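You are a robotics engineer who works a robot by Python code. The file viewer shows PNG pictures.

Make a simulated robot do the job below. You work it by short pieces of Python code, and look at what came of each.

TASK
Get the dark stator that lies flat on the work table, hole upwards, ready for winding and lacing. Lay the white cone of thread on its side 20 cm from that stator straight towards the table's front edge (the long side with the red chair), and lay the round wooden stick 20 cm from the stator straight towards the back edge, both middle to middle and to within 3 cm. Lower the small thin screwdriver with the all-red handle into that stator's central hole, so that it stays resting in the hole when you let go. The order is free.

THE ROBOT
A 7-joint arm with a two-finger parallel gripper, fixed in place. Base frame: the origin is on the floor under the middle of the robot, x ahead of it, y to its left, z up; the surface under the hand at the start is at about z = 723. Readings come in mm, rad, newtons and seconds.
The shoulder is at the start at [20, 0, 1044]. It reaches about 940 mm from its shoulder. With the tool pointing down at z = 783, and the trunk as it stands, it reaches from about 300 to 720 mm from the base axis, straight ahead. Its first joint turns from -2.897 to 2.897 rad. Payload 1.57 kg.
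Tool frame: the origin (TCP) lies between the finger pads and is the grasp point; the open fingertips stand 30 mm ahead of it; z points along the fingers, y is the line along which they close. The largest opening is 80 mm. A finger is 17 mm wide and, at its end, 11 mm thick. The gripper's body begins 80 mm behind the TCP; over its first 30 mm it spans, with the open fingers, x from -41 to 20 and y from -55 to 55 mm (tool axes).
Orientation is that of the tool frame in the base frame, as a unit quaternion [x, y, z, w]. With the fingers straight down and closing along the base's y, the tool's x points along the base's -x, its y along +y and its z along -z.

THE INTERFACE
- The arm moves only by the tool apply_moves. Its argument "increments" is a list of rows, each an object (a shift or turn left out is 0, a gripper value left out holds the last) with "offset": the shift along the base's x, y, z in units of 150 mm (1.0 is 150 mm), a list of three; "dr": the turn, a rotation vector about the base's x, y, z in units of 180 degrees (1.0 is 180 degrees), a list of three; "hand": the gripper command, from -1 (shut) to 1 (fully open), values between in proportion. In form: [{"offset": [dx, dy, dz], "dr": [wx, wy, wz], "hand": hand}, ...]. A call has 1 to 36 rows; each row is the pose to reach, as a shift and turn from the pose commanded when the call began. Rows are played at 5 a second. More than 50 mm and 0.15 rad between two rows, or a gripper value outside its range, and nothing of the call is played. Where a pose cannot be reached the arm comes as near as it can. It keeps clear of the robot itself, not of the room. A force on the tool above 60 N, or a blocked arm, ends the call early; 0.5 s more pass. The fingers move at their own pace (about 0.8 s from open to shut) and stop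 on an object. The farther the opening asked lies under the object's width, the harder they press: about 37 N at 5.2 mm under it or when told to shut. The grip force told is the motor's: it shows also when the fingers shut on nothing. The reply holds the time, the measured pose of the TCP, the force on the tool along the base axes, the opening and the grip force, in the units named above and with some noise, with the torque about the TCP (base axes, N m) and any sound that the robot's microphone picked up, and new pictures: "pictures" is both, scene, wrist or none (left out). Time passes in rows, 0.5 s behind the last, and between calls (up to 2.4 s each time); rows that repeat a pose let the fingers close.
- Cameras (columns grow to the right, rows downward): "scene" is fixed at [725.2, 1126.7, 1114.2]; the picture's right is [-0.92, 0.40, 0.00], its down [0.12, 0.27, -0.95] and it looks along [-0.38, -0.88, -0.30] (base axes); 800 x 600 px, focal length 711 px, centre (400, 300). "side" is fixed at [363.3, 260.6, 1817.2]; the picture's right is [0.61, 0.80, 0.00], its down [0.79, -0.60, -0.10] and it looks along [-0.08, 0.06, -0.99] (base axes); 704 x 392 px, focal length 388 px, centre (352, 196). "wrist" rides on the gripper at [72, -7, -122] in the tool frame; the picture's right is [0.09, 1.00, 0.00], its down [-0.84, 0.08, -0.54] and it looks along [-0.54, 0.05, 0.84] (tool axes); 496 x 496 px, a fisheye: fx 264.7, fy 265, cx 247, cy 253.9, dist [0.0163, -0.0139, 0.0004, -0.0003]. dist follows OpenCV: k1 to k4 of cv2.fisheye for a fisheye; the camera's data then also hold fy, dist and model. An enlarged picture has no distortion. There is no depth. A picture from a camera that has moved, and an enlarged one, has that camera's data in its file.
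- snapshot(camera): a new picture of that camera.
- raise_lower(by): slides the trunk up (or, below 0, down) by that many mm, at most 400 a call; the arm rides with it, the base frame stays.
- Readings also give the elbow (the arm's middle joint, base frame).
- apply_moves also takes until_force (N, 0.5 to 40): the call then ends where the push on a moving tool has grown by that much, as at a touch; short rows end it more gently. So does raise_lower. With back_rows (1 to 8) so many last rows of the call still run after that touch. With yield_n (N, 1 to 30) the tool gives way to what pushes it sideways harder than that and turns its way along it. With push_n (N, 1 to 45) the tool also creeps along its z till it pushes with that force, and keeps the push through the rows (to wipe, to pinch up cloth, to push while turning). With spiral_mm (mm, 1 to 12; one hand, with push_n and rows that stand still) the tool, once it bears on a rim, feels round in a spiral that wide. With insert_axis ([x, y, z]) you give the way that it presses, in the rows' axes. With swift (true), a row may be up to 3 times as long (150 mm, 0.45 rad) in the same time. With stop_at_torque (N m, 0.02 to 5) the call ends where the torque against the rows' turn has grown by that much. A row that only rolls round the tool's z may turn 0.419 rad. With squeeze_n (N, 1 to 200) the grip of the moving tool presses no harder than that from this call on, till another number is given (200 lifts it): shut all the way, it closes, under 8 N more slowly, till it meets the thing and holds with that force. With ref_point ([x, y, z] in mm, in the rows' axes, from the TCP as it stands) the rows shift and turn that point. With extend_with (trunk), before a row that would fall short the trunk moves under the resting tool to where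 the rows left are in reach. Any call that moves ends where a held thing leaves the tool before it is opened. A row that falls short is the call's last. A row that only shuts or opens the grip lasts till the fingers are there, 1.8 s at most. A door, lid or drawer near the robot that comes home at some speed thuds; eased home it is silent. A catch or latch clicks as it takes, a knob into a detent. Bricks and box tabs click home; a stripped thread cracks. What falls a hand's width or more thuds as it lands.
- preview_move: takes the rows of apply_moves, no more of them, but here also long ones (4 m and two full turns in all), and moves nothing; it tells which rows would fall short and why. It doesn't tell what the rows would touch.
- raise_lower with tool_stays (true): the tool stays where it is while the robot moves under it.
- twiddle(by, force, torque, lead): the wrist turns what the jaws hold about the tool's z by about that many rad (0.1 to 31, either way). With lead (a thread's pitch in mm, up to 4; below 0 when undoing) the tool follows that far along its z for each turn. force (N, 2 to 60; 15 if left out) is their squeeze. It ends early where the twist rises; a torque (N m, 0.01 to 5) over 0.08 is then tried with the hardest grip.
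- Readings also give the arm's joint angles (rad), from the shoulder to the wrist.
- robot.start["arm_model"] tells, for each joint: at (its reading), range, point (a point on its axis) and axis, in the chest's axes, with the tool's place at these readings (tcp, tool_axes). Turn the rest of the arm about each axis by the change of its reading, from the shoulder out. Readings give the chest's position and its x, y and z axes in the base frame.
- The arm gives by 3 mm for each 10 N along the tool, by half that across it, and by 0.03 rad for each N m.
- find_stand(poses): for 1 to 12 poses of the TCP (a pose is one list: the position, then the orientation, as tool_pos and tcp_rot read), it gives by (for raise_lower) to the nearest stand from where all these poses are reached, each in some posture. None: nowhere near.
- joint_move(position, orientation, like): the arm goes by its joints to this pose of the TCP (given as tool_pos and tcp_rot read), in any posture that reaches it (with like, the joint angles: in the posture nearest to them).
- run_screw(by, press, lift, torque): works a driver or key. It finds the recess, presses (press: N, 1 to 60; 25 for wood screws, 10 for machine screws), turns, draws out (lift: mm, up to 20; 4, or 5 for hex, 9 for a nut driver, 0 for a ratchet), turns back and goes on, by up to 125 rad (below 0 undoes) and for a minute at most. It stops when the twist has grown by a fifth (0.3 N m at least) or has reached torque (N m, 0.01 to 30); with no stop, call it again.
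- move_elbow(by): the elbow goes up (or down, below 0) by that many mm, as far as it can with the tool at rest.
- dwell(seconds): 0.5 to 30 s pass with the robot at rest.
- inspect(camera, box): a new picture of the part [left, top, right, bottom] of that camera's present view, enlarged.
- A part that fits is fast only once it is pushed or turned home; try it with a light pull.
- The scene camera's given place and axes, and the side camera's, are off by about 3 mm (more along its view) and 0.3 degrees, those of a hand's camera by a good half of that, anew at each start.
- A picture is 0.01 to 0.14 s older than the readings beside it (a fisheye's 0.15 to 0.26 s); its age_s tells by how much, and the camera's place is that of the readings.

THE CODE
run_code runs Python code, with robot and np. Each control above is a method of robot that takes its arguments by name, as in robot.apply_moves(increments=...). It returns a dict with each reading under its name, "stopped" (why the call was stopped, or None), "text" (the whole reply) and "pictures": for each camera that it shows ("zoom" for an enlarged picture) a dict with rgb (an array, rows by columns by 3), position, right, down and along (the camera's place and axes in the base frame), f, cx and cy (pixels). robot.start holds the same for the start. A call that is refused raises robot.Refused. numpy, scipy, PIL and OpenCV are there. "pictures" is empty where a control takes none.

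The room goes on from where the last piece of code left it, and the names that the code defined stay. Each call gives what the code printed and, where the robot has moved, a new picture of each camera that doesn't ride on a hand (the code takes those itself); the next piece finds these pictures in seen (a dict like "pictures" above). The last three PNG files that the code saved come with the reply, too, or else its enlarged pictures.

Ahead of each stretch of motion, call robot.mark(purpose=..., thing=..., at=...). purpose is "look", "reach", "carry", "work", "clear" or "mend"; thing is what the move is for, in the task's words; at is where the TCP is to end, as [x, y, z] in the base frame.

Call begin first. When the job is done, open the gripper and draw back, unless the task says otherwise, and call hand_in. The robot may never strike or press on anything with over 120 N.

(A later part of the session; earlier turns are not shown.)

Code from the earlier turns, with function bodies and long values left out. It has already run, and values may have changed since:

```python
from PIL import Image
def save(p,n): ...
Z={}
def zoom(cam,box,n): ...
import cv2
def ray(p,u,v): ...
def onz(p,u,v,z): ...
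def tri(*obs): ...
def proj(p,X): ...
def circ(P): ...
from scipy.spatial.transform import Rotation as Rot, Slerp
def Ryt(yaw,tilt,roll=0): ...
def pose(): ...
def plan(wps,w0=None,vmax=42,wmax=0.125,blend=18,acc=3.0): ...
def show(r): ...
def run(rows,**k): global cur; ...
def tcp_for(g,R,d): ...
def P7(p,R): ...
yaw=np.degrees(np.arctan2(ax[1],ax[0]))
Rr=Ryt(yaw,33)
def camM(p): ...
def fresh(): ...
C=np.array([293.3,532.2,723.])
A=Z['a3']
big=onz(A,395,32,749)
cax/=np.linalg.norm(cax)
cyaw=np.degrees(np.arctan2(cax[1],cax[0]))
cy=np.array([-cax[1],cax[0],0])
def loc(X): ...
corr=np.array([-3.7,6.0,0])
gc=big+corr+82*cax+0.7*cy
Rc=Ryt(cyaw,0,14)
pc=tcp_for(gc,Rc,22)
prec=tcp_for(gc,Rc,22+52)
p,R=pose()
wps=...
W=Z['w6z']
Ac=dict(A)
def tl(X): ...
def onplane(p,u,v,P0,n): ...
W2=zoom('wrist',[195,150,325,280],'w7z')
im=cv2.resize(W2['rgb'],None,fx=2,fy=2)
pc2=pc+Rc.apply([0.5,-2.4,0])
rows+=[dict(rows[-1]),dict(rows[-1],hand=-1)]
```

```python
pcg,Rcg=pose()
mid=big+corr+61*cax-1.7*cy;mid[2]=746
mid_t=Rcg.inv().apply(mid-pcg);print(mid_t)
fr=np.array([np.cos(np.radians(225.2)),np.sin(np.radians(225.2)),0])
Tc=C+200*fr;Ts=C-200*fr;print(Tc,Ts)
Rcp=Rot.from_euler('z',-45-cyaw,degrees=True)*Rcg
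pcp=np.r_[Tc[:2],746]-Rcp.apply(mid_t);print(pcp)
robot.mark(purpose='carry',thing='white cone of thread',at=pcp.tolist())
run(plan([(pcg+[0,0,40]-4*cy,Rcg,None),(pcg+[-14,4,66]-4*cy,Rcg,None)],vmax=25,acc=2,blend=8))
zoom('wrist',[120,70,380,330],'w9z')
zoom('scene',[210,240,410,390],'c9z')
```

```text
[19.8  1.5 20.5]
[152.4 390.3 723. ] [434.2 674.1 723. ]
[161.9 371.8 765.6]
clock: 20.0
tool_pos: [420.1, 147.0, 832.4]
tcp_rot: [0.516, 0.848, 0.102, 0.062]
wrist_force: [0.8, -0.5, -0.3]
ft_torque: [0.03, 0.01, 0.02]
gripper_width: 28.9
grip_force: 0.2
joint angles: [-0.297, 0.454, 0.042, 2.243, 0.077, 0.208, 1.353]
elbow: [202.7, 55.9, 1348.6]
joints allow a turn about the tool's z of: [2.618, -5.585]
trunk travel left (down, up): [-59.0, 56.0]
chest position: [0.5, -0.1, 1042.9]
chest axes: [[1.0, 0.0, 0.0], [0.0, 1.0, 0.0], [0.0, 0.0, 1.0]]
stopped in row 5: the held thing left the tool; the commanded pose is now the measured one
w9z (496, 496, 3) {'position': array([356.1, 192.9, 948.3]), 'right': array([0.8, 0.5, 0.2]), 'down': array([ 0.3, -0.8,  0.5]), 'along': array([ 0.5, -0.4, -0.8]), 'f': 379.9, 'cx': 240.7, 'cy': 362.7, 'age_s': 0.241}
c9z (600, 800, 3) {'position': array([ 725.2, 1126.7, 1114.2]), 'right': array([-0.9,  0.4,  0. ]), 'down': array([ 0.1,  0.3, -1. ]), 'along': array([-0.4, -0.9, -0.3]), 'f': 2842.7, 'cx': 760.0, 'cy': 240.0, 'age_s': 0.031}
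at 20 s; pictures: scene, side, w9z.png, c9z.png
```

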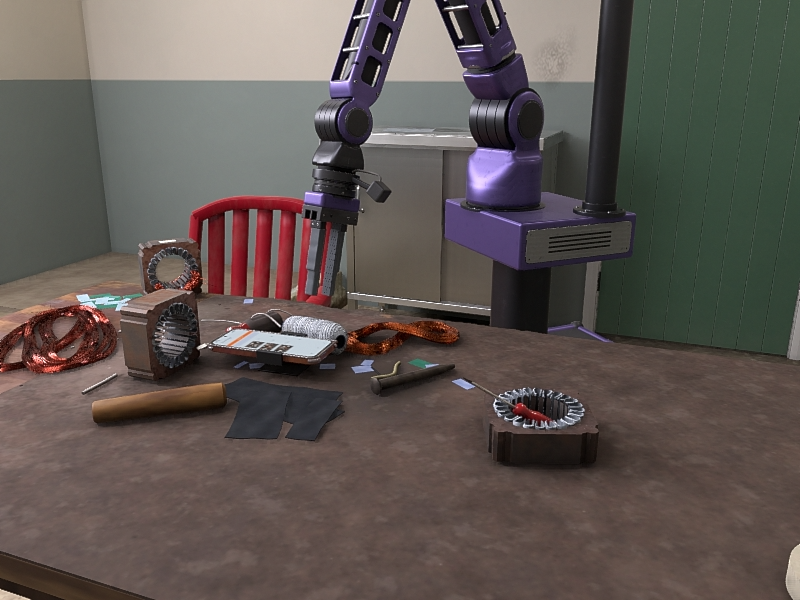

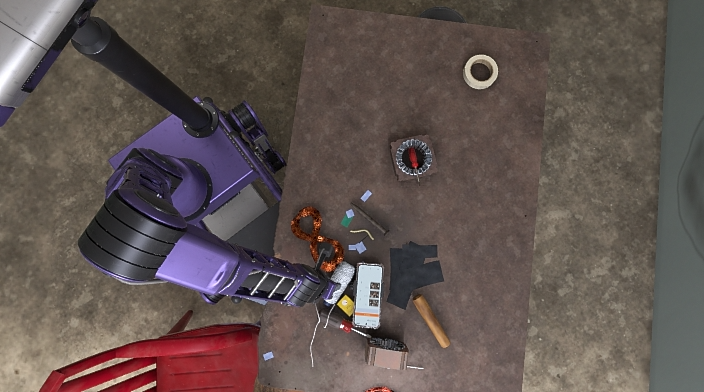

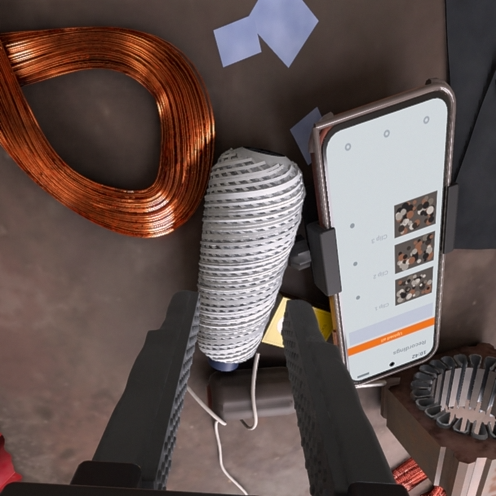

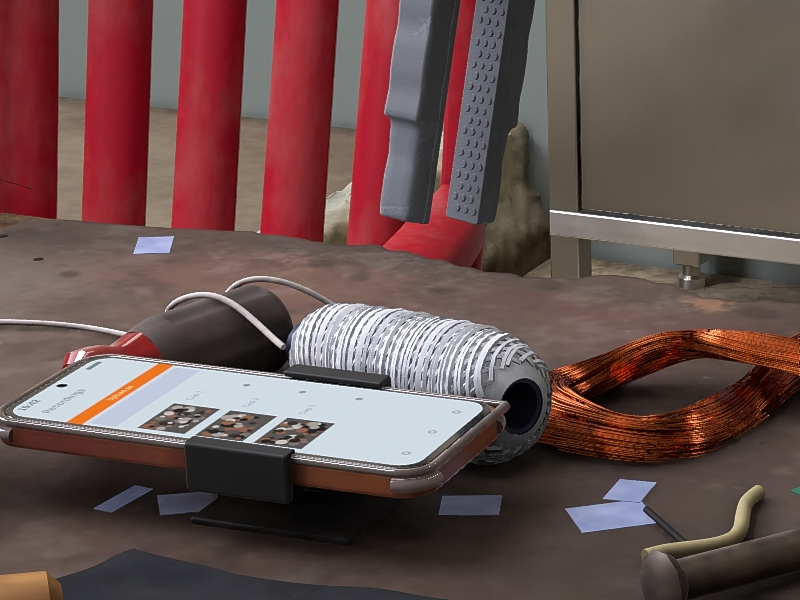

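```python
zoom('side',[280,220,470,392],'a_2')
zoom('scene',[260,295,380,375],'c2_2')
zoom('wrist',[175,125,345,295],'w10z')
```

```text
a_2 (392, 704, 3) {'position': array([ 363.3,  260.6, 1817.2]), 'right': array([0.6, 0.8, 0. ]), 'down': array([ 0.8, -0.6, -0.1]), 'along': array([-0.1,  0.1, -1. ]), 'f': 884.6, 'cx': 299.6, 'cy': -54.7, 'age_s': 0.045}
c2_2 (600, 800, 3) {'position': array([ 725.2, 1126.7, 1114.2]), 'right': array([-0.9,  0.4,  0. ]), 'down': array([ 0.1,  0.3, -1. ]), 'along': array([-0.4, -0.9, -0.3]), 'f': 4737.8, 'cx': 933.3, 'cy': 66.7, 'age_s': 0.021}
w10z (496, 496, 3) {'position': array([356.1, 192.9, 948.2]), 'right': array([0.8, 0.5, 0.2]), 'down': array([ 0.3, -0.8,  0.5]), 'along': array([ 0.5, -0.4, -0.8]), 'f': 684.4, 'cx': 206.9, 'cy': 381.5, 'age_s': 0.235}
at 21 s; pictures: a_2.png, c2_2.png, w10z.png
```

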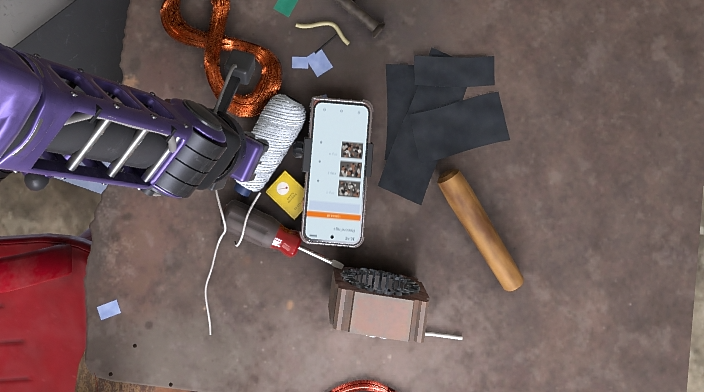

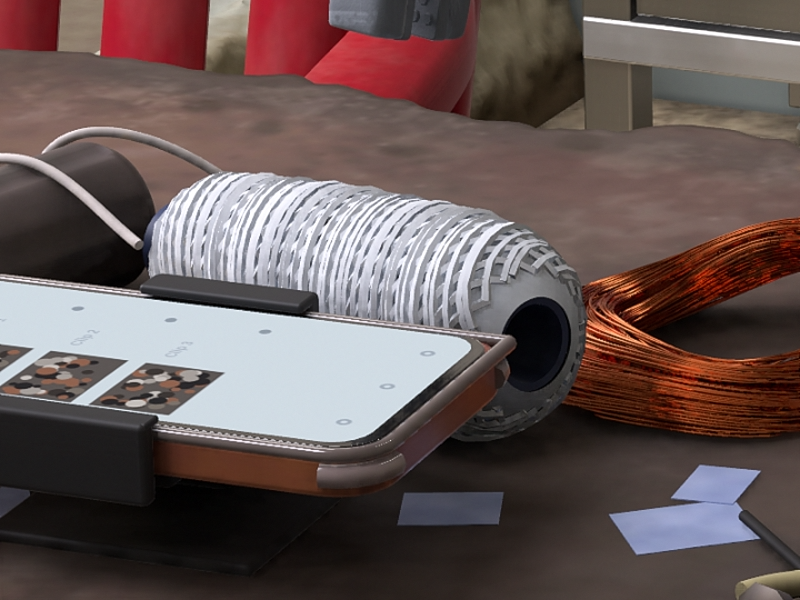

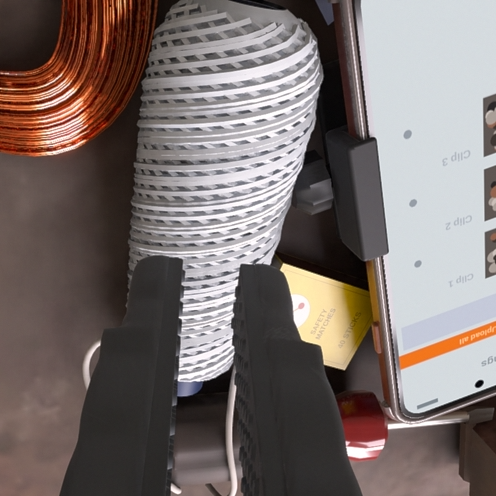

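```python
zoom('scene',[170,280,400,420],'c_2')
zoom('side',[315,255,370,310],'a3_2')
Image.fromarray((Z['c']['rgb']//2+Z['c_2']['rgb']//2)).save('cmp1.png')
Image.fromarray(np.vstack([Z['a3']['rgb'],Z['a3_2']['rgb']])).save('cmp2.png')
Image.fromarray((Z['a']['rgb']//2+Z['a_2']['rgb']//2)).save('cmp3.png')
```

```text
c_2 (600, 800, 3) {'position': array([ 725.2, 1126.7, 1114.2]), 'right': array([-0.9,  0.4,  0. ]), 'down': array([ 0.1,  0.3, -1. ]), 'along': array([-0.4, -0.9, -0.3]), 'f': 2471.9, 'cx': 800.0, 'cy': 126.1, 'age_s': 0.021}
a3_2 (392, 704, 3) {'position': array([ 363.3,  260.6, 1817.2]), 'right': array([0.6, 0.8, 0. ]), 'down': array([ 0.8, -0.6, -0.1]), 'along': array([-0.1,  0.1, -1. ]), 'f': 2766.5, 'cx': 419.7, 'cy': -420.5, 'age_s': 0.045}
at 21 s; pictures: cmp1.png, cmp2.png, cmp3.png
```

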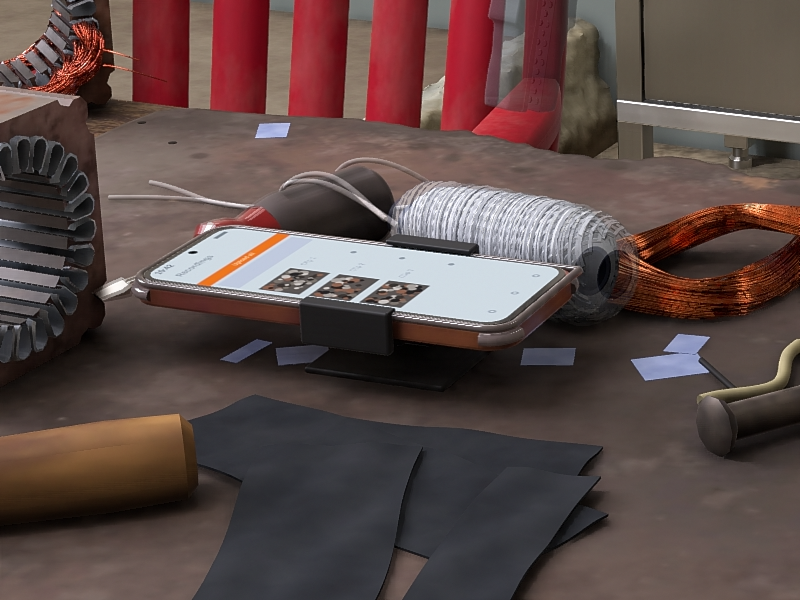

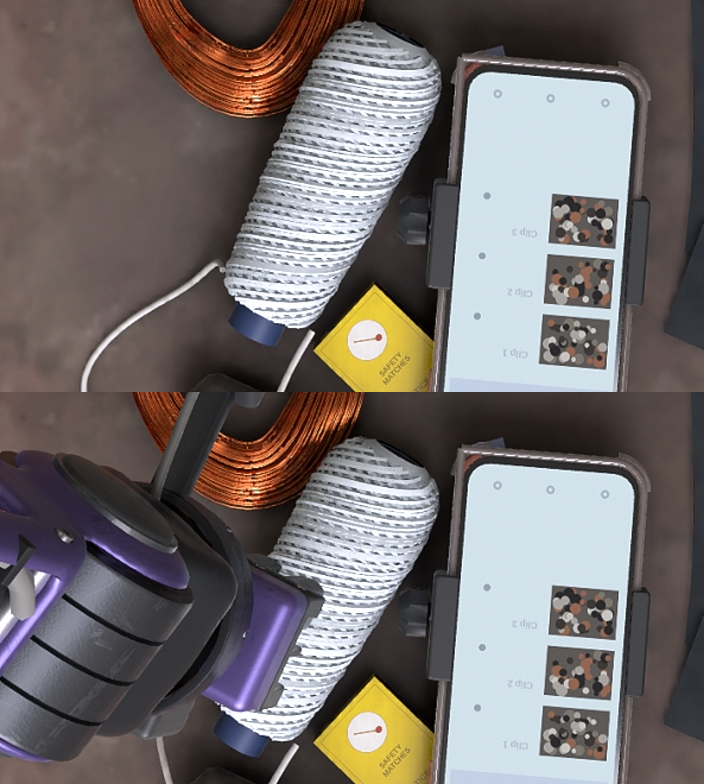

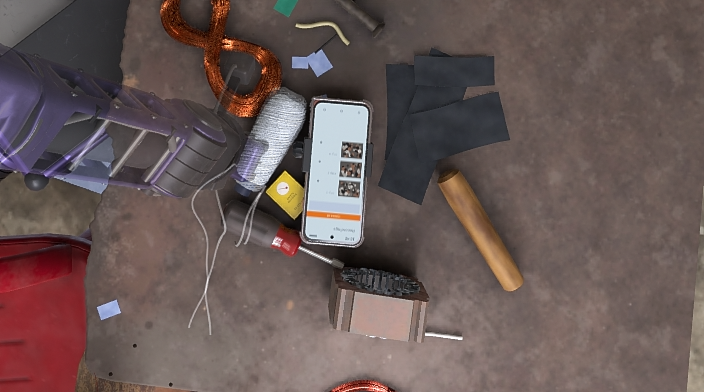

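```python
robot.mark(purpose='mend',thing='white cone of thread',at=(pc2+[0,0,-10]).tolist())
run([{'hand':62/40-1}])
zoom('wrist',[150,120,360,330],'w11z')
zoom('scene',[200,285,370,385],'c11z')
zoom('side',[285,250,385,375],'a11z')
```

```text
clock: 21.8
tool_pos: [420.1, 147.0, 832.4]
tcp_rot: [0.516, 0.848, 0.102, 0.062]
wrist_force: [0.1, 0.3, -0.2]
mean force: [-0.1, -0.27, 0.06]
ft_torque: [-0.04, 0.01, -0.03]
gripper_width: 61.6
grip_force: 0.1
joint angles: [-0.297, 0.454, 0.042, 2.243, 0.077, 0.208, 1.351]
elbow: [202.7, 55.9, 1348.6]
joints allow a turn about the tool's z of: [2.618, -5.585]
trunk travel left (down, up): [-59.0, 56.0]
chest position: [0.5, -0.1, 1042.9]
chest axes: [[1.0, 0.0, 0.0], [0.0, 1.0, 0.0], [0.0, 0.0, 1.0]]
w11z (496, 496, 3) {'position': array([356.1, 192.9, 948.2]), 'right': array([0.8, 0.5, 0.2]), 'down': array([ 0.3, -0.8,  0.5]), 'along': array([ 0.5, -0.4, -0.8]), 'f': 539.0, 'cx': 226.5, 'cy': 322.4, 'age_s': 0.24}
c11z (600, 800, 3) {'position': array([ 725.2, 1126.7, 1114.2]), 'right': array([-0.9,  0.4,  0. ]), 'down': array([ 0.1,  0.3, -1. ]), 'along': array([-0.4, -0.9, -0.3]), 'f': 3344.4, 'cx': 941.2, 'cy': 135.3, 'age_s': 0.025}
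a11z (392, 704, 3) {'position': array([ 363.3,  260.6, 1817.2]), 'right': array([0.6, 0.8, 0. ]), 'down': array([ 0.8, -0.6, -0.1]), 'along': array([-0.1,  0.1, -1. ]), 'f': 1217.3, 'cx': 405.3, 'cy': -169.3, 'age_s': 0.05}
at 22 s; pictures: scene, side, w11z.png, c11z.png, a11z.png
```

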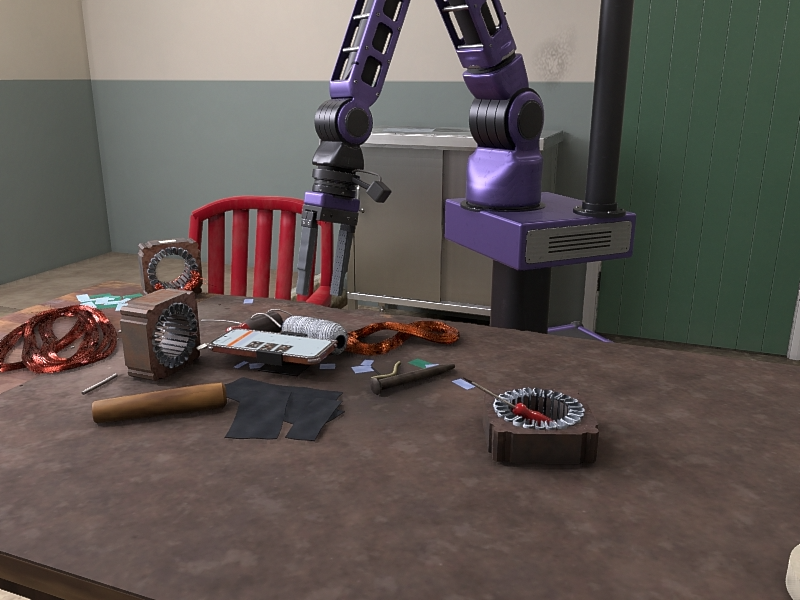

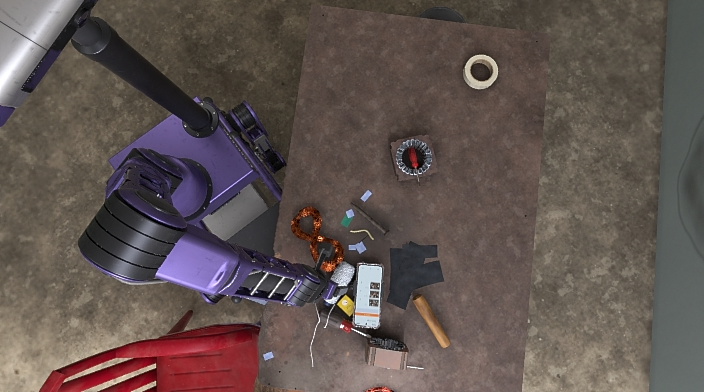

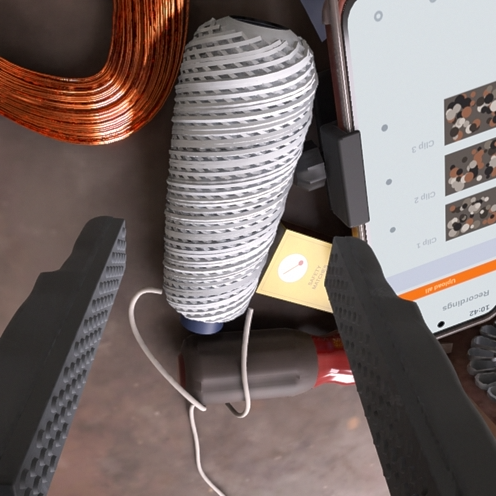

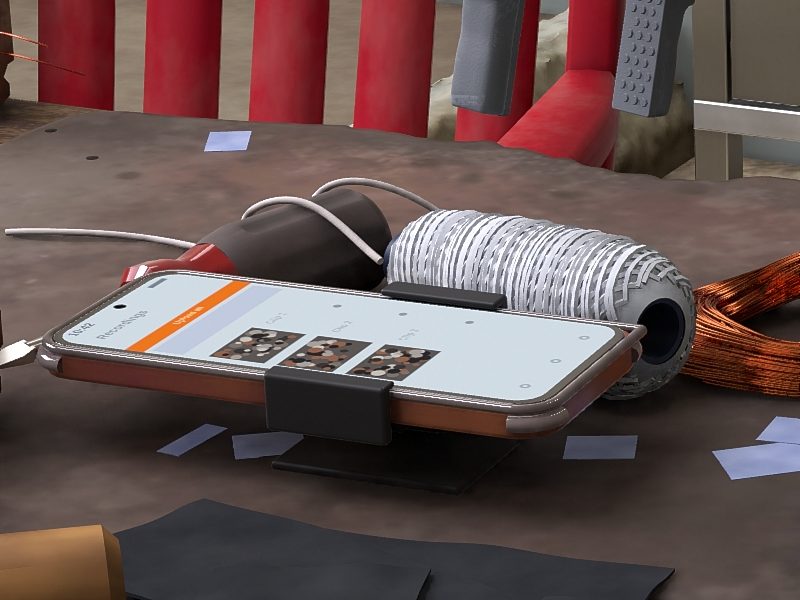

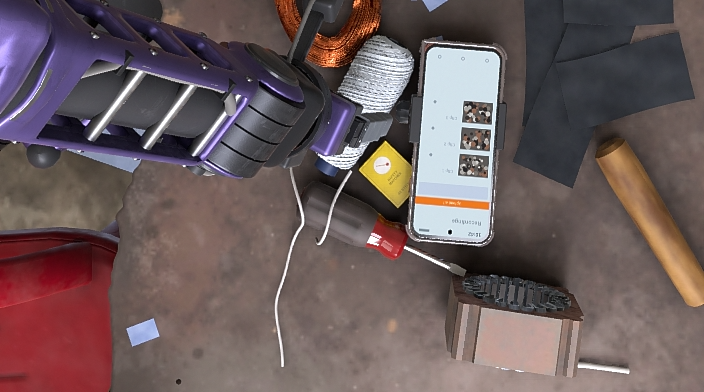

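```python
zoom('wrist',[245,155,325,250],'w12z')
for n in('w8z','w11z'):
    Image.fromarray(cv2.resize(Z[n]['rgb'],None,fx=2,fy=2,interpolation=cv2.INTER_CUBIC)).save(n+'_x2.png')
im=Z['w12z']['rgb'].astype(float)/255
Image.fromarray(cv2.resize((im**0.6*255).astype(np.uint8),None,fx=2,fy=2,interpolation=cv2.INTER_CUBIC)).save('w12z_x2.png')
```

```text
w12z (496, 496, 3) {'position': array([356.1, 192.9, 948.2]), 'right': array([0.8, 0.5, 0.2]), 'down': array([ 0.3, -0.8,  0.5]), 'along': array([ 0.5, -0.4, -0.8]), 'f': 1278.5, 'cx': 49.3, 'cy': 514.5, 'age_s': 0.24}
at 22 s; pictures: w8z_x2.png, w11z_x2.png, w12z_x2.png
```

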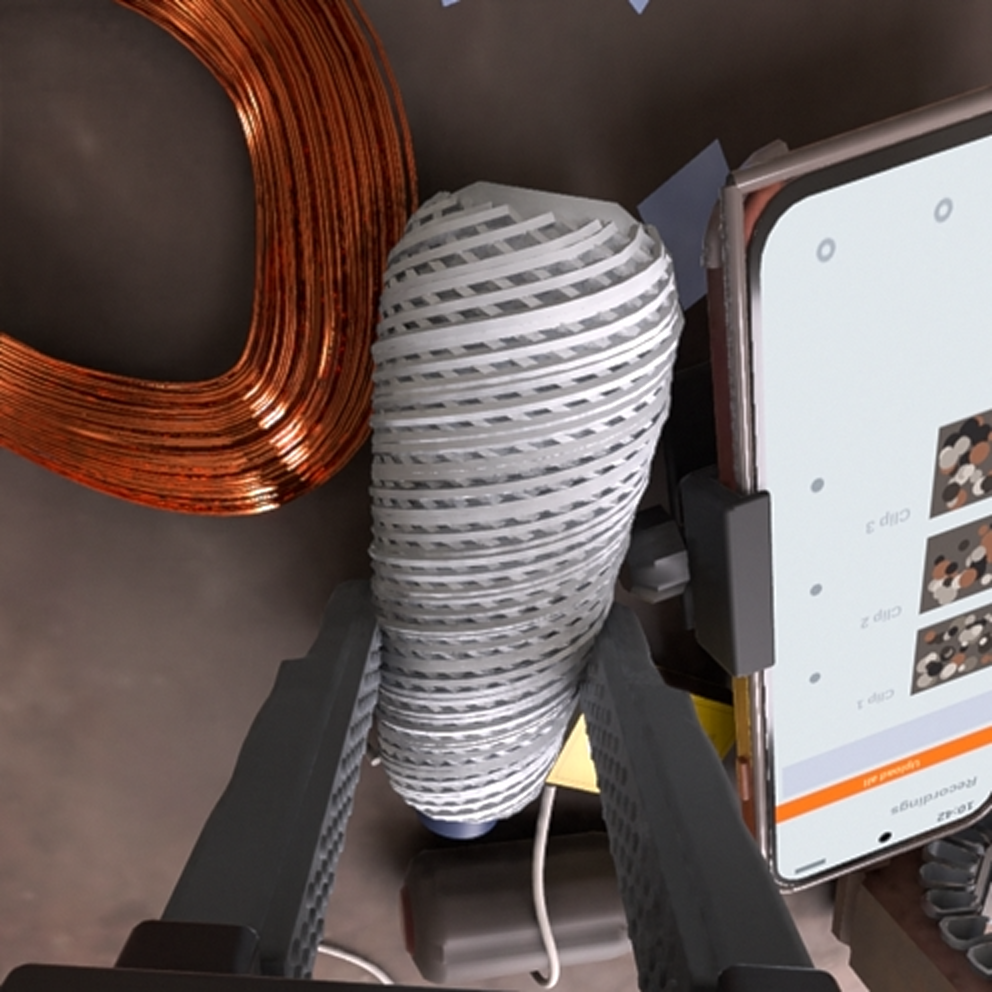

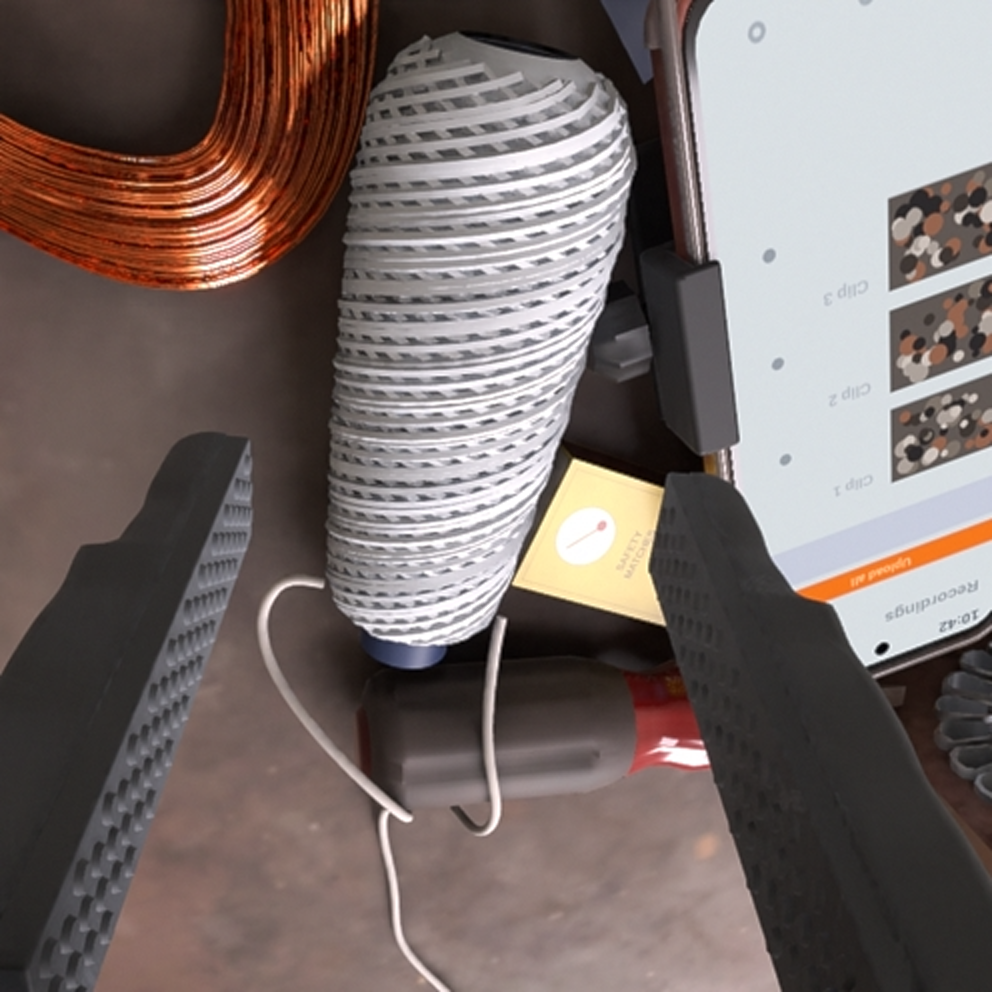

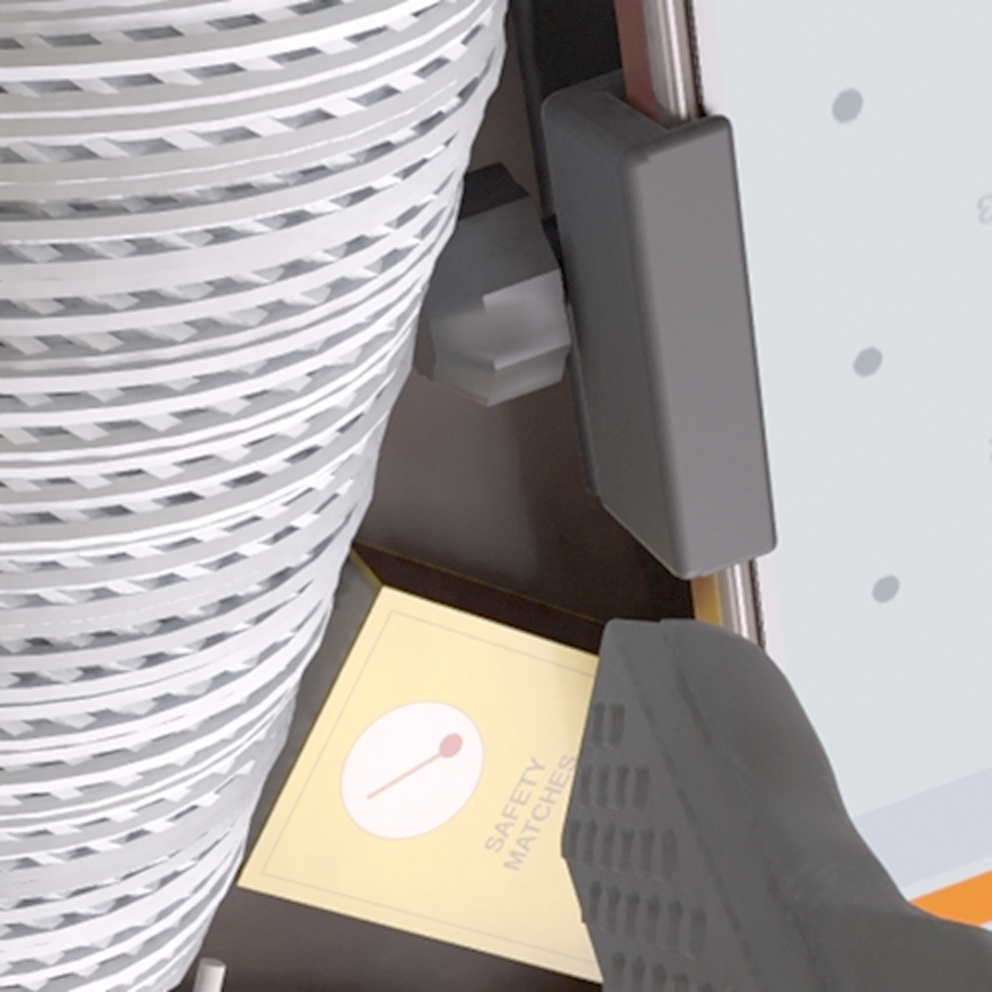

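```python
O=big+corr
def L(X): return np.array([(X-O)@cax,(X-O)@cy,X[2]])
def h(n,u,v): return (Z[n],u/2-.25,v/2-.25)
for n,obs in [('notch',[h('w7z',695,192),h('w12z',484,296),h('w8z',660,559)]),('knobv',[h('w7z',698,284),h('w12z',490,405),h('w8z',655,603)]),
 ('m2',[h('w7z',505,675),h('w12z',240,885),h('w8z',548,782)]),('m1',[h('w7z',610,433),h('w12z',384,587)]),
 ('d1',[h('w11z',769,255),h('w8z',818,485)]),('d3',[h('w11z',785,459),h('w8z',815,678)]),('d1s',[h('w11z',769,255),h('w8z',818,485),(Z['c2'],265,331)]),('d3s',[h('w11z',785,459),h('w8z',815,678),(Z['c2'],77,308)]),
 ('clamp',[h('w7z',858,418),h('w12z',688,577),h('w8z',738,674)]),('paper',[h('w8z',717,139),(Z['w6z'],336,19),(Z['w9z'],318,107)])]:
    X,e=tri(*obs);print(n,L(X),e)
print('m1 bottom',L(onz(*h('w7z',577,397),723)))
for z in(734,737,740):print('m1',L(onz(*h('w7z',610,433),z)),L(onz(*h('w12z',384,587),z)),L(onz(*h('w12z',597,657),z)))
for z in(730,735,740):print('knob',L(onz(*h('w12z',490,405),z)),L(onz(*h('w12z',562,380),z)),L(onz(*h('w7z',622,215),z)),L(onz(*h('w7z',708,90),z)))
print('old grip',L(pcg+Rcg.apply([0,0,22])),L(pcg+Rcg.apply([0,20,30])),L(pcg+Rcg.apply([0,-20,30])))
for (a,b),z in [(((350,180),(635,160)),749),(((338,330),(592,345)),747),(((331,420),(566,430)),747),(((329,560),(512,575)),746)]:
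    o,d1=ray(*h('w11z',*a));o,d2=ray(*h('w11z',*b));dm=(d1+d2);dm/=np.linalg.norm(dm);X=o+dm*(z-o[2])/dm[2]
    print('cone',L(X),'dia',np.linalg.norm(X-o)*np.linalg.norm(d1-d2))
print(L(onz(*h('w11z',520,50),748)),L(onz(*h('w11z',404,655),745)))
```

```text
notch [ 59.2  27.3 756.2] [0.8, 0.6, 0.3]
knobv [ 70.2  31.5 751.4] [0.7, 0.8, 0.3]
m2 [121.   18.2 744. ] [0.3, 0.3, 0.5]
m1 [ 91.1  28.9 741.1] [0.8, 0.8]
d1 [ 43.   54.4 759.7] [0.4, 0.4]
d3 [ 83.6  68.2 761.5] [0.5, 0.5]
d1s [ 44.1  55.2 760.5] [1.9, 1.4, 3.3]
d3s [ 86.1  70.9 760. ] [2.2, 1.4, 3.5]
clamp [ 80.1  46.3 764.7] [0.7, 0.8, 0.2]
paper [ -8.6  39.9 720.3] [0.1, 0.9, 1.1]
m1 bottom [ 93.3  30.6 723. ]
m1 [ 93.6  31.1 734. ] [ 94.6  32.6 734. ] [102.4  56.5 734. ]
m1 [ 92.4  29.9 737. ] [ 93.2  31.4 737. ] [101.  55. 737.]
m1 [ 91.2  28.6 740. ] [ 91.9  30.1 740. ] [ 99.6  53.4 740. ]
knob [ 77.9  42.1 730. ] [ 75.5  48.9 730. ] [ 68.8  29.8 730. ] [ 54.7  37.7 730. ]
knob [ 76.1  39.8 735. ] [ 73.7  46.5 735. ] [ 67.4  27.8 735. ] [ 53.7  35.4 735. ]
knob [ 74.4  37.5 740. ] [ 72.   44.1 740. ] [ 66.   25.7 740. ] [ 52.6  33.2 740. ]
old grip [ 80.8  -2.9 744.2] [ 80.9  18.5 741.1] [ 80.7 -20.4 731.7]
cone [ 32.3   2.  749. ] dia 50.47662704672086
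cone [ 63.    0.6 747. ] dia 49.277453267315806
cone [ 81.   -1.1 747. ] dia 47.60232710675287
cone [114.6  -4.2 746. ] dia 40.29787857617156
[ 13.3   5.2 748. ] [138.3  -6.2 745. ]
at 22 s; pictures: none, as the robot has not moved
```

```python
print([L(onz(*h('w11z',u,v),730)) for u,v in[(378,0),(370,80),(345,170),(300,245),(250,282),(200,290),(130,280),(60,255)]])
def Lw(s,y,z): X=O+s*cax+y*cy;X[2]=z;return X
R1=Ryt(cyaw-4.3,0,3);R2=Ryt(cyaw-14,0,0)
g1=tcp_for(Lw(83.5,-1.5,741),R1,30);g2=tcp_for(Lw(81,-21,740),R2,30)
robot.mark(purpose='mend',thing='white cone of thread',at=g2.tolist())
rows=plan([(g1+R1.apply([0,0,-36]),R1,57),(g1,R1,57),(g2,R2,57)],vmax=11,wmax=0.07,acc=2,blend=2.5)
for r in rows: print(L(pose()[0]+np.array(r['offset'])*150))
run(rows)
zoom('wrist',[120,70,380,330],'w13z')
Image.fromarray(cv2.resize(Z['w13z']['rgb'],None,fx=2,fy=2,interpolation=cv2.INTER_CUBIC)).save('w13z.png')
zoom('scene',[200,285,370,385],'c13z')
zoom('side',[285,230,385,375],'a13z')
```

```text
[array([  8.6, -16.3, 730. ]), array([ 21.3, -17.2, 730. ]), array([ 36.7, -21.2, 730. ]), array([ 50.7, -29.6, 730. ]), array([ 58. , -39.2, 730. ]), array([ 59.8, -48.9, 730. ]), array([ 58.3, -61.8, 730. ]), array([ 54., -74., 730.])]
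[ 71.2 -19.9 830.3]
[ 74.4 -15.9 824.1]
[ 78.7 -10.6 815.8]
[ 82.7  -5.6 807.3]
[ 83.3  -4.4 796.8]
[ 83.3  -3.9 786.1]
[ 83.4  -3.3 775.4]
[ 82.8  -7.2 770.7]
[ 81.9 -14.1 770.4]
[ 81.2 -19.3 770.1]
[ 81. -21. 770.]
clock: 24.5
tool_pos: [424.8, 135.9, 770.2]
tcp_rot: [0.619, 0.785, 0.0, 0.001]
wrist_force: [0.1, -0.8, 0.7]
ft_torque: [0.03, -0.03, -0.01]
gripper_width: 57.5
grip_force: 0.2
joint angles: [-0.4, 0.679, -0.086, 2.054, 0.136, 0.41, 1.543]
elbow: [253.9, 95.2, 1299.5]
joints allow a turn about the tool's z of: [2.269, -5.585]
trunk travel left (down, up): [-59.0, 56.0]
chest position: [0.5, -0.1, 1042.9]
chest axes: [[1.0, 0.0, 0.0001], [0.0, 1.0, 0.0], [-0.0001, 0.0, 1.0]]
w13z (496, 496, 3) {'position': array([401.3, 204.5, 890.5]), 'right': array([0.9, 0.3, 0. ]), 'down': array([ 0.3, -0.8,  0.5]), 'along': array([ 0.2, -0.5, -0.8]), 'f': 379.9, 'cx': 240.7, 'cy': 362.7, 'age_s': 0.258}
c13z (600, 800, 3) {'position': array([ 725.2, 1126.7, 1114.2]), 'right': array([-0.9,  0.4,  0. ]), 'down': array([ 0.1,  0.3, -1. ]), 'along': array([-0.4, -0.9, -0.3]), 'f': 3344.4, 'cx': 941.2, 'cy': 135.3, 'age_s': 0.044}
a13z (392, 704, 3) {'position': array([ 363.3,  260.6, 1817.2]), 'right': array([0.6, 0.8, 0. ]), 'down': array([ 0.8, -0.6, -0.1]), 'along': array([-0.1,  0.1, -1. ]), 'f': 1049.4, 'cx': 398.0, 'cy': -91.9, 'age_s': 0.035}
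at 24 s; pictures: scene, side, w13z.png, c13z.png, a13z.png
```

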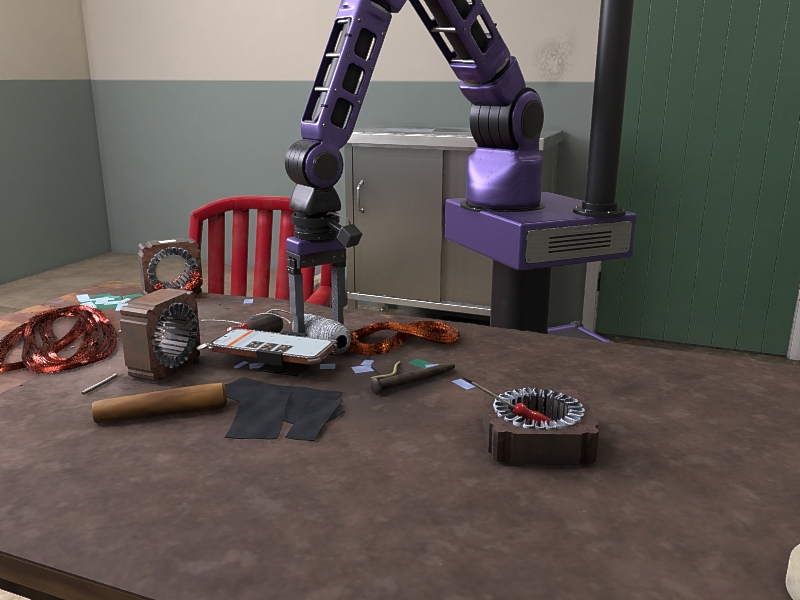

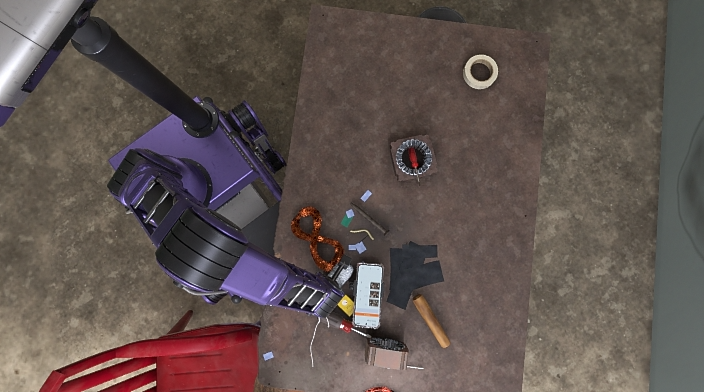

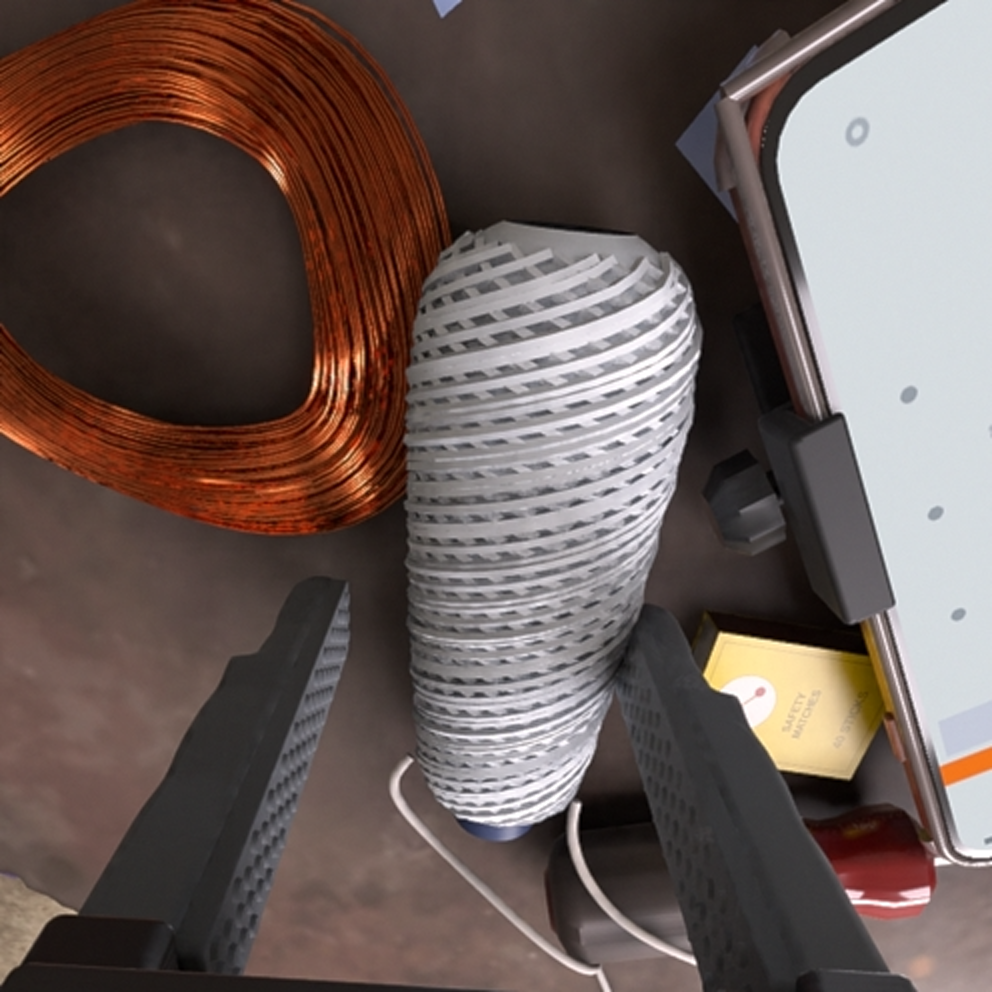

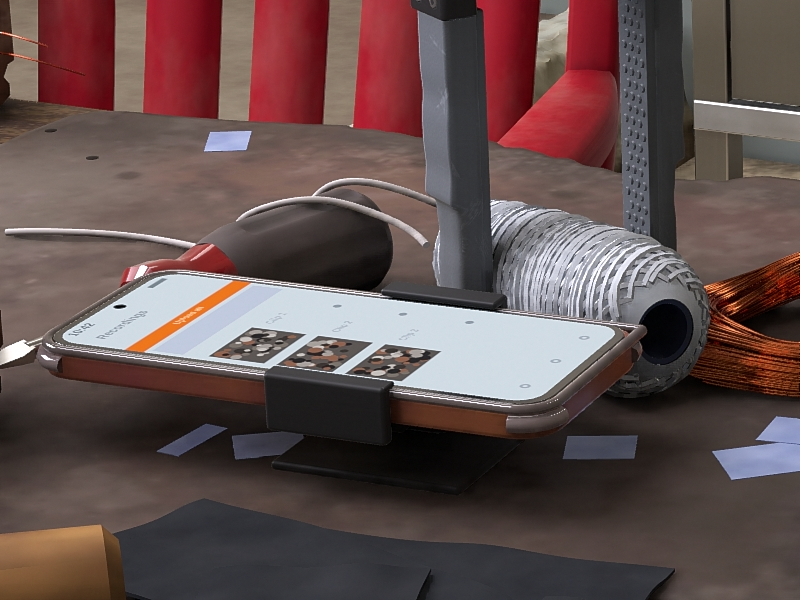

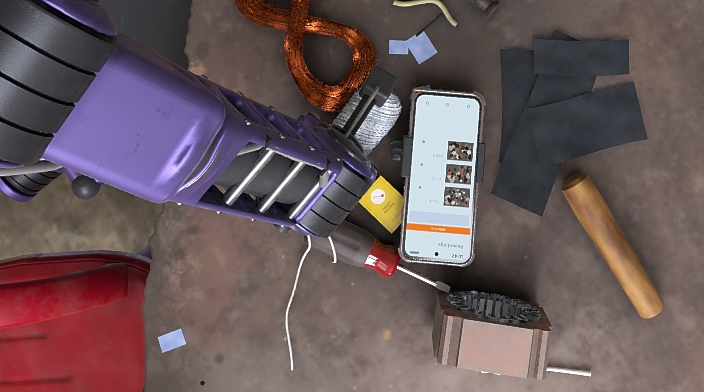

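```python
p,R=pose()
def T(X): return R.inv().apply(X-p)
for (a,b),z in [(((408,370),(700,355)),749),(((406,460),(677,470)),748),(((408,540),(654,560)),748),(((410,600),(640,615)),747),(((414,740),(594,760)),746)]:
    o,d1=ray(*h('w13z',*a));o,d2=ray(*h('w13z',*b));dm=(d1+d2);dm/=np.linalg.norm(dm);X=o+dm*(z-o[2])/dm[2]
    print('cone',T(X),'dia',np.linalg.norm(X-o)*np.linalg.norm(d1-d2))
print('ends',T(onz(*h('w13z',570,228),748)),T(onz(*h('w13z',496,828),745)))
print('coil',[T(onz(*h('w13z',u,v),729)) for u,v in[(405,500),(370,520),(330,532),(290,535),(240,530)]])
print('knob',[T(onz(*h('w13z',u,v),743)) for u,v in[(703,495),(712,468),(722,542),(750,555),(745,452)]])
print('clamp',[T(onz(*h('w13z',u,v),z)) for u,v,z in[(758,418,750),(785,435,764),(720,100,762)]])
```

```text
cone [55.5  6.9 21.1] dia 48.52852278062921
cone [38.4  7.3 22.1] dia 48.761823212213535
cone [22.3  7.5 22.2] dia 47.277754180376505
cone [ 9.8  7.9 23.2] dia 46.48211700029791
cone [-26.4   7.7  24.3] dia 41.492025497336556
ends [74.7  7.1 22.1] [-50.7   8.4  25.3]
coil [array([ 24.1, -18.4,  41.1]), array([ 19.1, -25.7,  41.1]), array([ 15.7, -34.4,  41.1]), array([ 14.2, -43. ,  41.1]), array([ 14.4, -53.7,  41.1])]
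knob [array([34.5, 39.9, 27.2]), array([39.6, 40.3, 27.2]), array([25.7, 46. , 27.2]), array([23.5, 52.3, 27.2]), array([43.1, 45.7, 27.2])]
clamp [array([50.3, 43.9, 20.2]), array([50.3, 43.9,  6.2]), array([90.2, 23.3,  8.1])]
at 24 s; pictures: none, as the robot has not moved
```

```python
g3=p+R.apply([15,7.6,22.5]);g3[2]=747.5
R3=Ryt(cyaw-13.5,15,0);p3=tcp_for(g3,R3,9.8)
robot.mark(purpose='mend',thing='white cone of thread',at=p3.tolist())
rows=plan([(p+R.apply([2,5,2]),Ryt(cyaw-14,2,0),None),(p3,R3,None)],vmax=10,wmax=0.07,acc=1.5,blend=3)
rows+=[dict(rows[-1]),dict(rows[-1],hand=-1)]
run(rows,squeeze_n=25)
pcg,Rcg=pose()
zoom('wrist',[110,90,390,370],'w14z')
zoom('scene',[200,265,390,395],'c14z')
```

```text
clock: 27.1
tool_pos: [429.0, 156.0, 755.9]
tcp_rot: [0.611, 0.781, -0.082, 0.101]
wrist_force: [0.4, -0.1, 0.2]
mean force: [-0.26, -0.32, 0.15]
ft_torque: [0.0, -0.02, 0.0]
gripper_width: 43.6
grip_force: 21.5
joint angles: [-0.791, 0.801, -0.36, 1.963, 0.01, 0.489, 1.841]
elbow: [227.3, 190.3, 1267.6]
joints allow a turn about the tool's z of: [2.094, -5.76]
trunk travel left (down, up): [-59.0, 56.0]
chest position: [0.5, -0.1, 1042.9]
chest axes: [[1.0, 0.0, 0.0], [0.0, 1.0, 0.0], [0.0, 0.0, 1.0]]
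w14z (496, 496, 3) {'position': array([396.7, 252.5, 854.6]), 'right': array([ 0.9,  0.3, -0. ]), 'down': array([ 0.2, -0.6,  0.7]), 'along': array([ 0.2, -0.7, -0.7]), 'f': 363.2, 'cx': 241.1, 'cy': 298.7, 'age_s': 0.254}
c14z (600, 800, 3) {'position': array([ 725.2, 1126.7, 1114.2]), 'right': array([-0.9,  0.4,  0. ]), 'down': array([ 0.1,  0.3, -1. ]), 'along': array([-0.4, -0.9, -0.3]), 'f': 2992.3, 'cx': 842.1, 'cy': 173.7, 'age_s': 0.039}
at 27 s; pictures: scene, side, w14z.png, c14z.png
```

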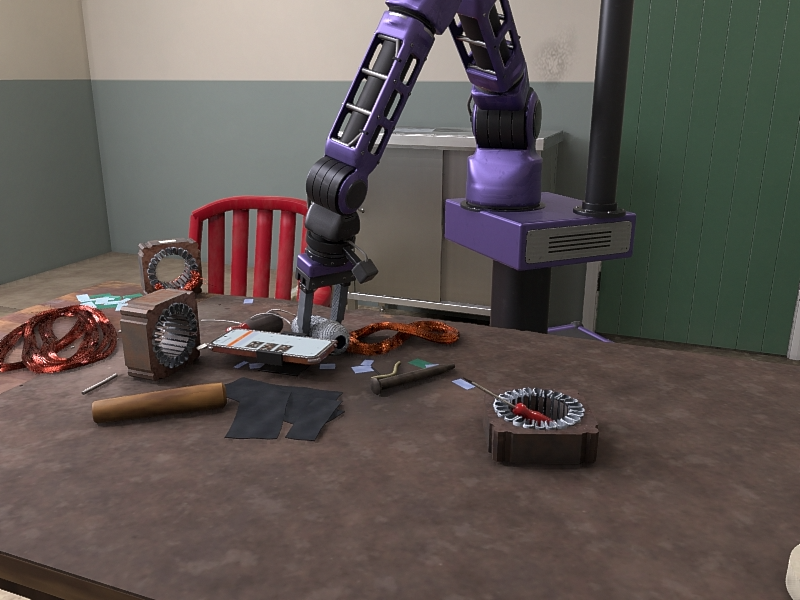

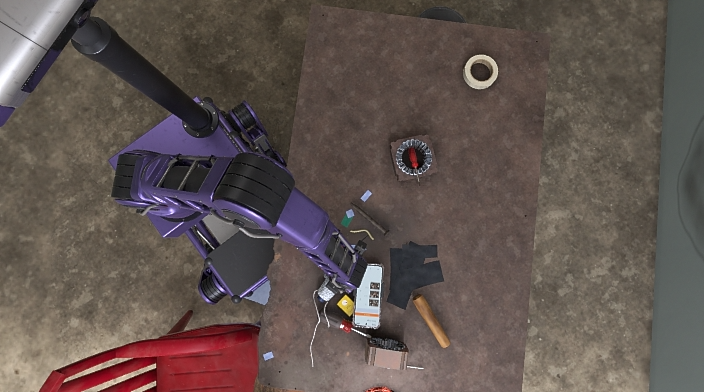

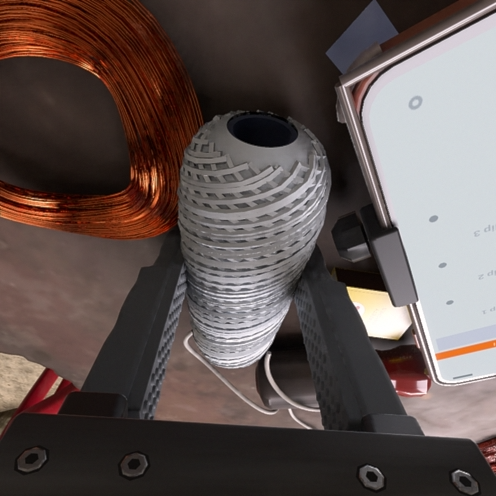

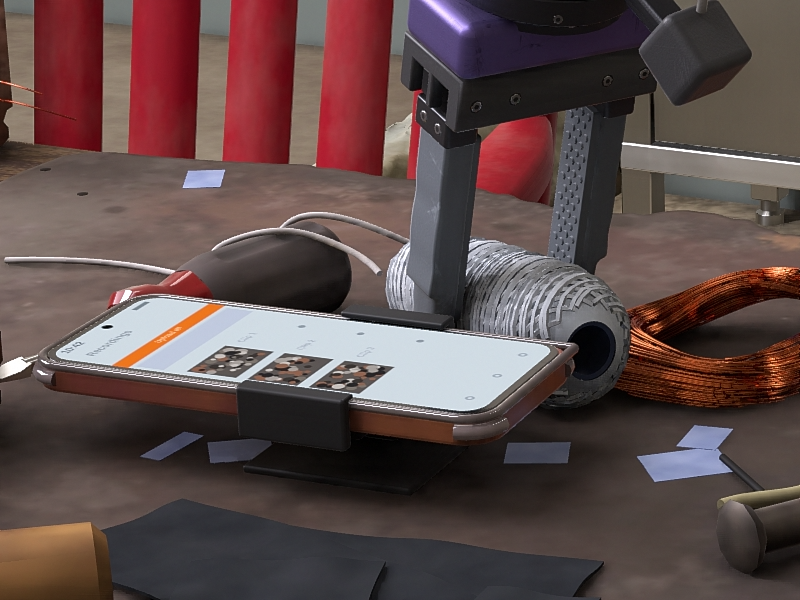

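```python
robot.mark(purpose='carry',thing='white cone of thread',at=[Tc[0],Tc[1],756.0])
run(plan([(pcg+[-3,0,36],Rcg,None)],vmax=12,acc=2))
zoom('wrist',[110,90,390,370],'w15z')
zoom('scene',[200,265,390,395],'c15z')
zoom('side',[285,230,385,375],'a15z')
```

```text
clock: 28.7
tool_pos: [425.4, 156.2, 793.2]
tcp_rot: [0.611, 0.781, -0.082, 0.101]
wrist_force: [0.4, -0.2, -0.9]
ft_torque: [0.02, -0.02, -0.01]
gripper_width: 43.6
grip_force: 21.5
joint angles: [-0.819, 0.709, -0.389, 1.991, -0.005, 0.552, 1.838]
elbow: [210.0, 179.0, 1295.0]
joints allow a turn about the tool's z of: [2.094, -5.76]
trunk travel left (down, up): [-59.0, 56.0]
chest position: [0.5, -0.1, 1042.9]
chest axes: [[1.0, 0.0, 0.0], [0.0, 1.0, 0.0], [0.0, 0.0, 1.0]]
w15z (496, 496, 3) {'position': array([394.2, 251.4, 891.4]), 'right': array([ 0.9,  0.3, -0. ]), 'down': array([ 0.2, -0.6,  0.7]), 'along': array([ 0.2, -0.7, -0.7]), 'f': 363.2, 'cx': 241.1, 'cy': 298.7, 'age_s': 0.228}
c15z (600, 800, 3) {'position': array([ 725.2, 1126.7, 1114.2]), 'right': array([-0.9,  0.4,  0. ]), 'down': array([ 0.1,  0.3, -1. ]), 'along': array([-0.4, -0.9, -0.3]), 'f': 2992.3, 'cx': 842.1, 'cy': 173.7, 'age_s': 0.046}
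a15z (392, 704, 3) {'position': array([ 363.3,  260.6, 1817.2]), 'right': array([0.6, 0.8, 0. ]), 'down': array([ 0.8, -0.6, -0.1]), 'along': array([-0.1,  0.1, -1. ]), 'f': 1049.4, 'cx': 398.0, 'cy': -91.9, 'age_s': 0.038}
at 29 s; pictures: scene, side, w15z.png, c15z.png, a15z.png
```

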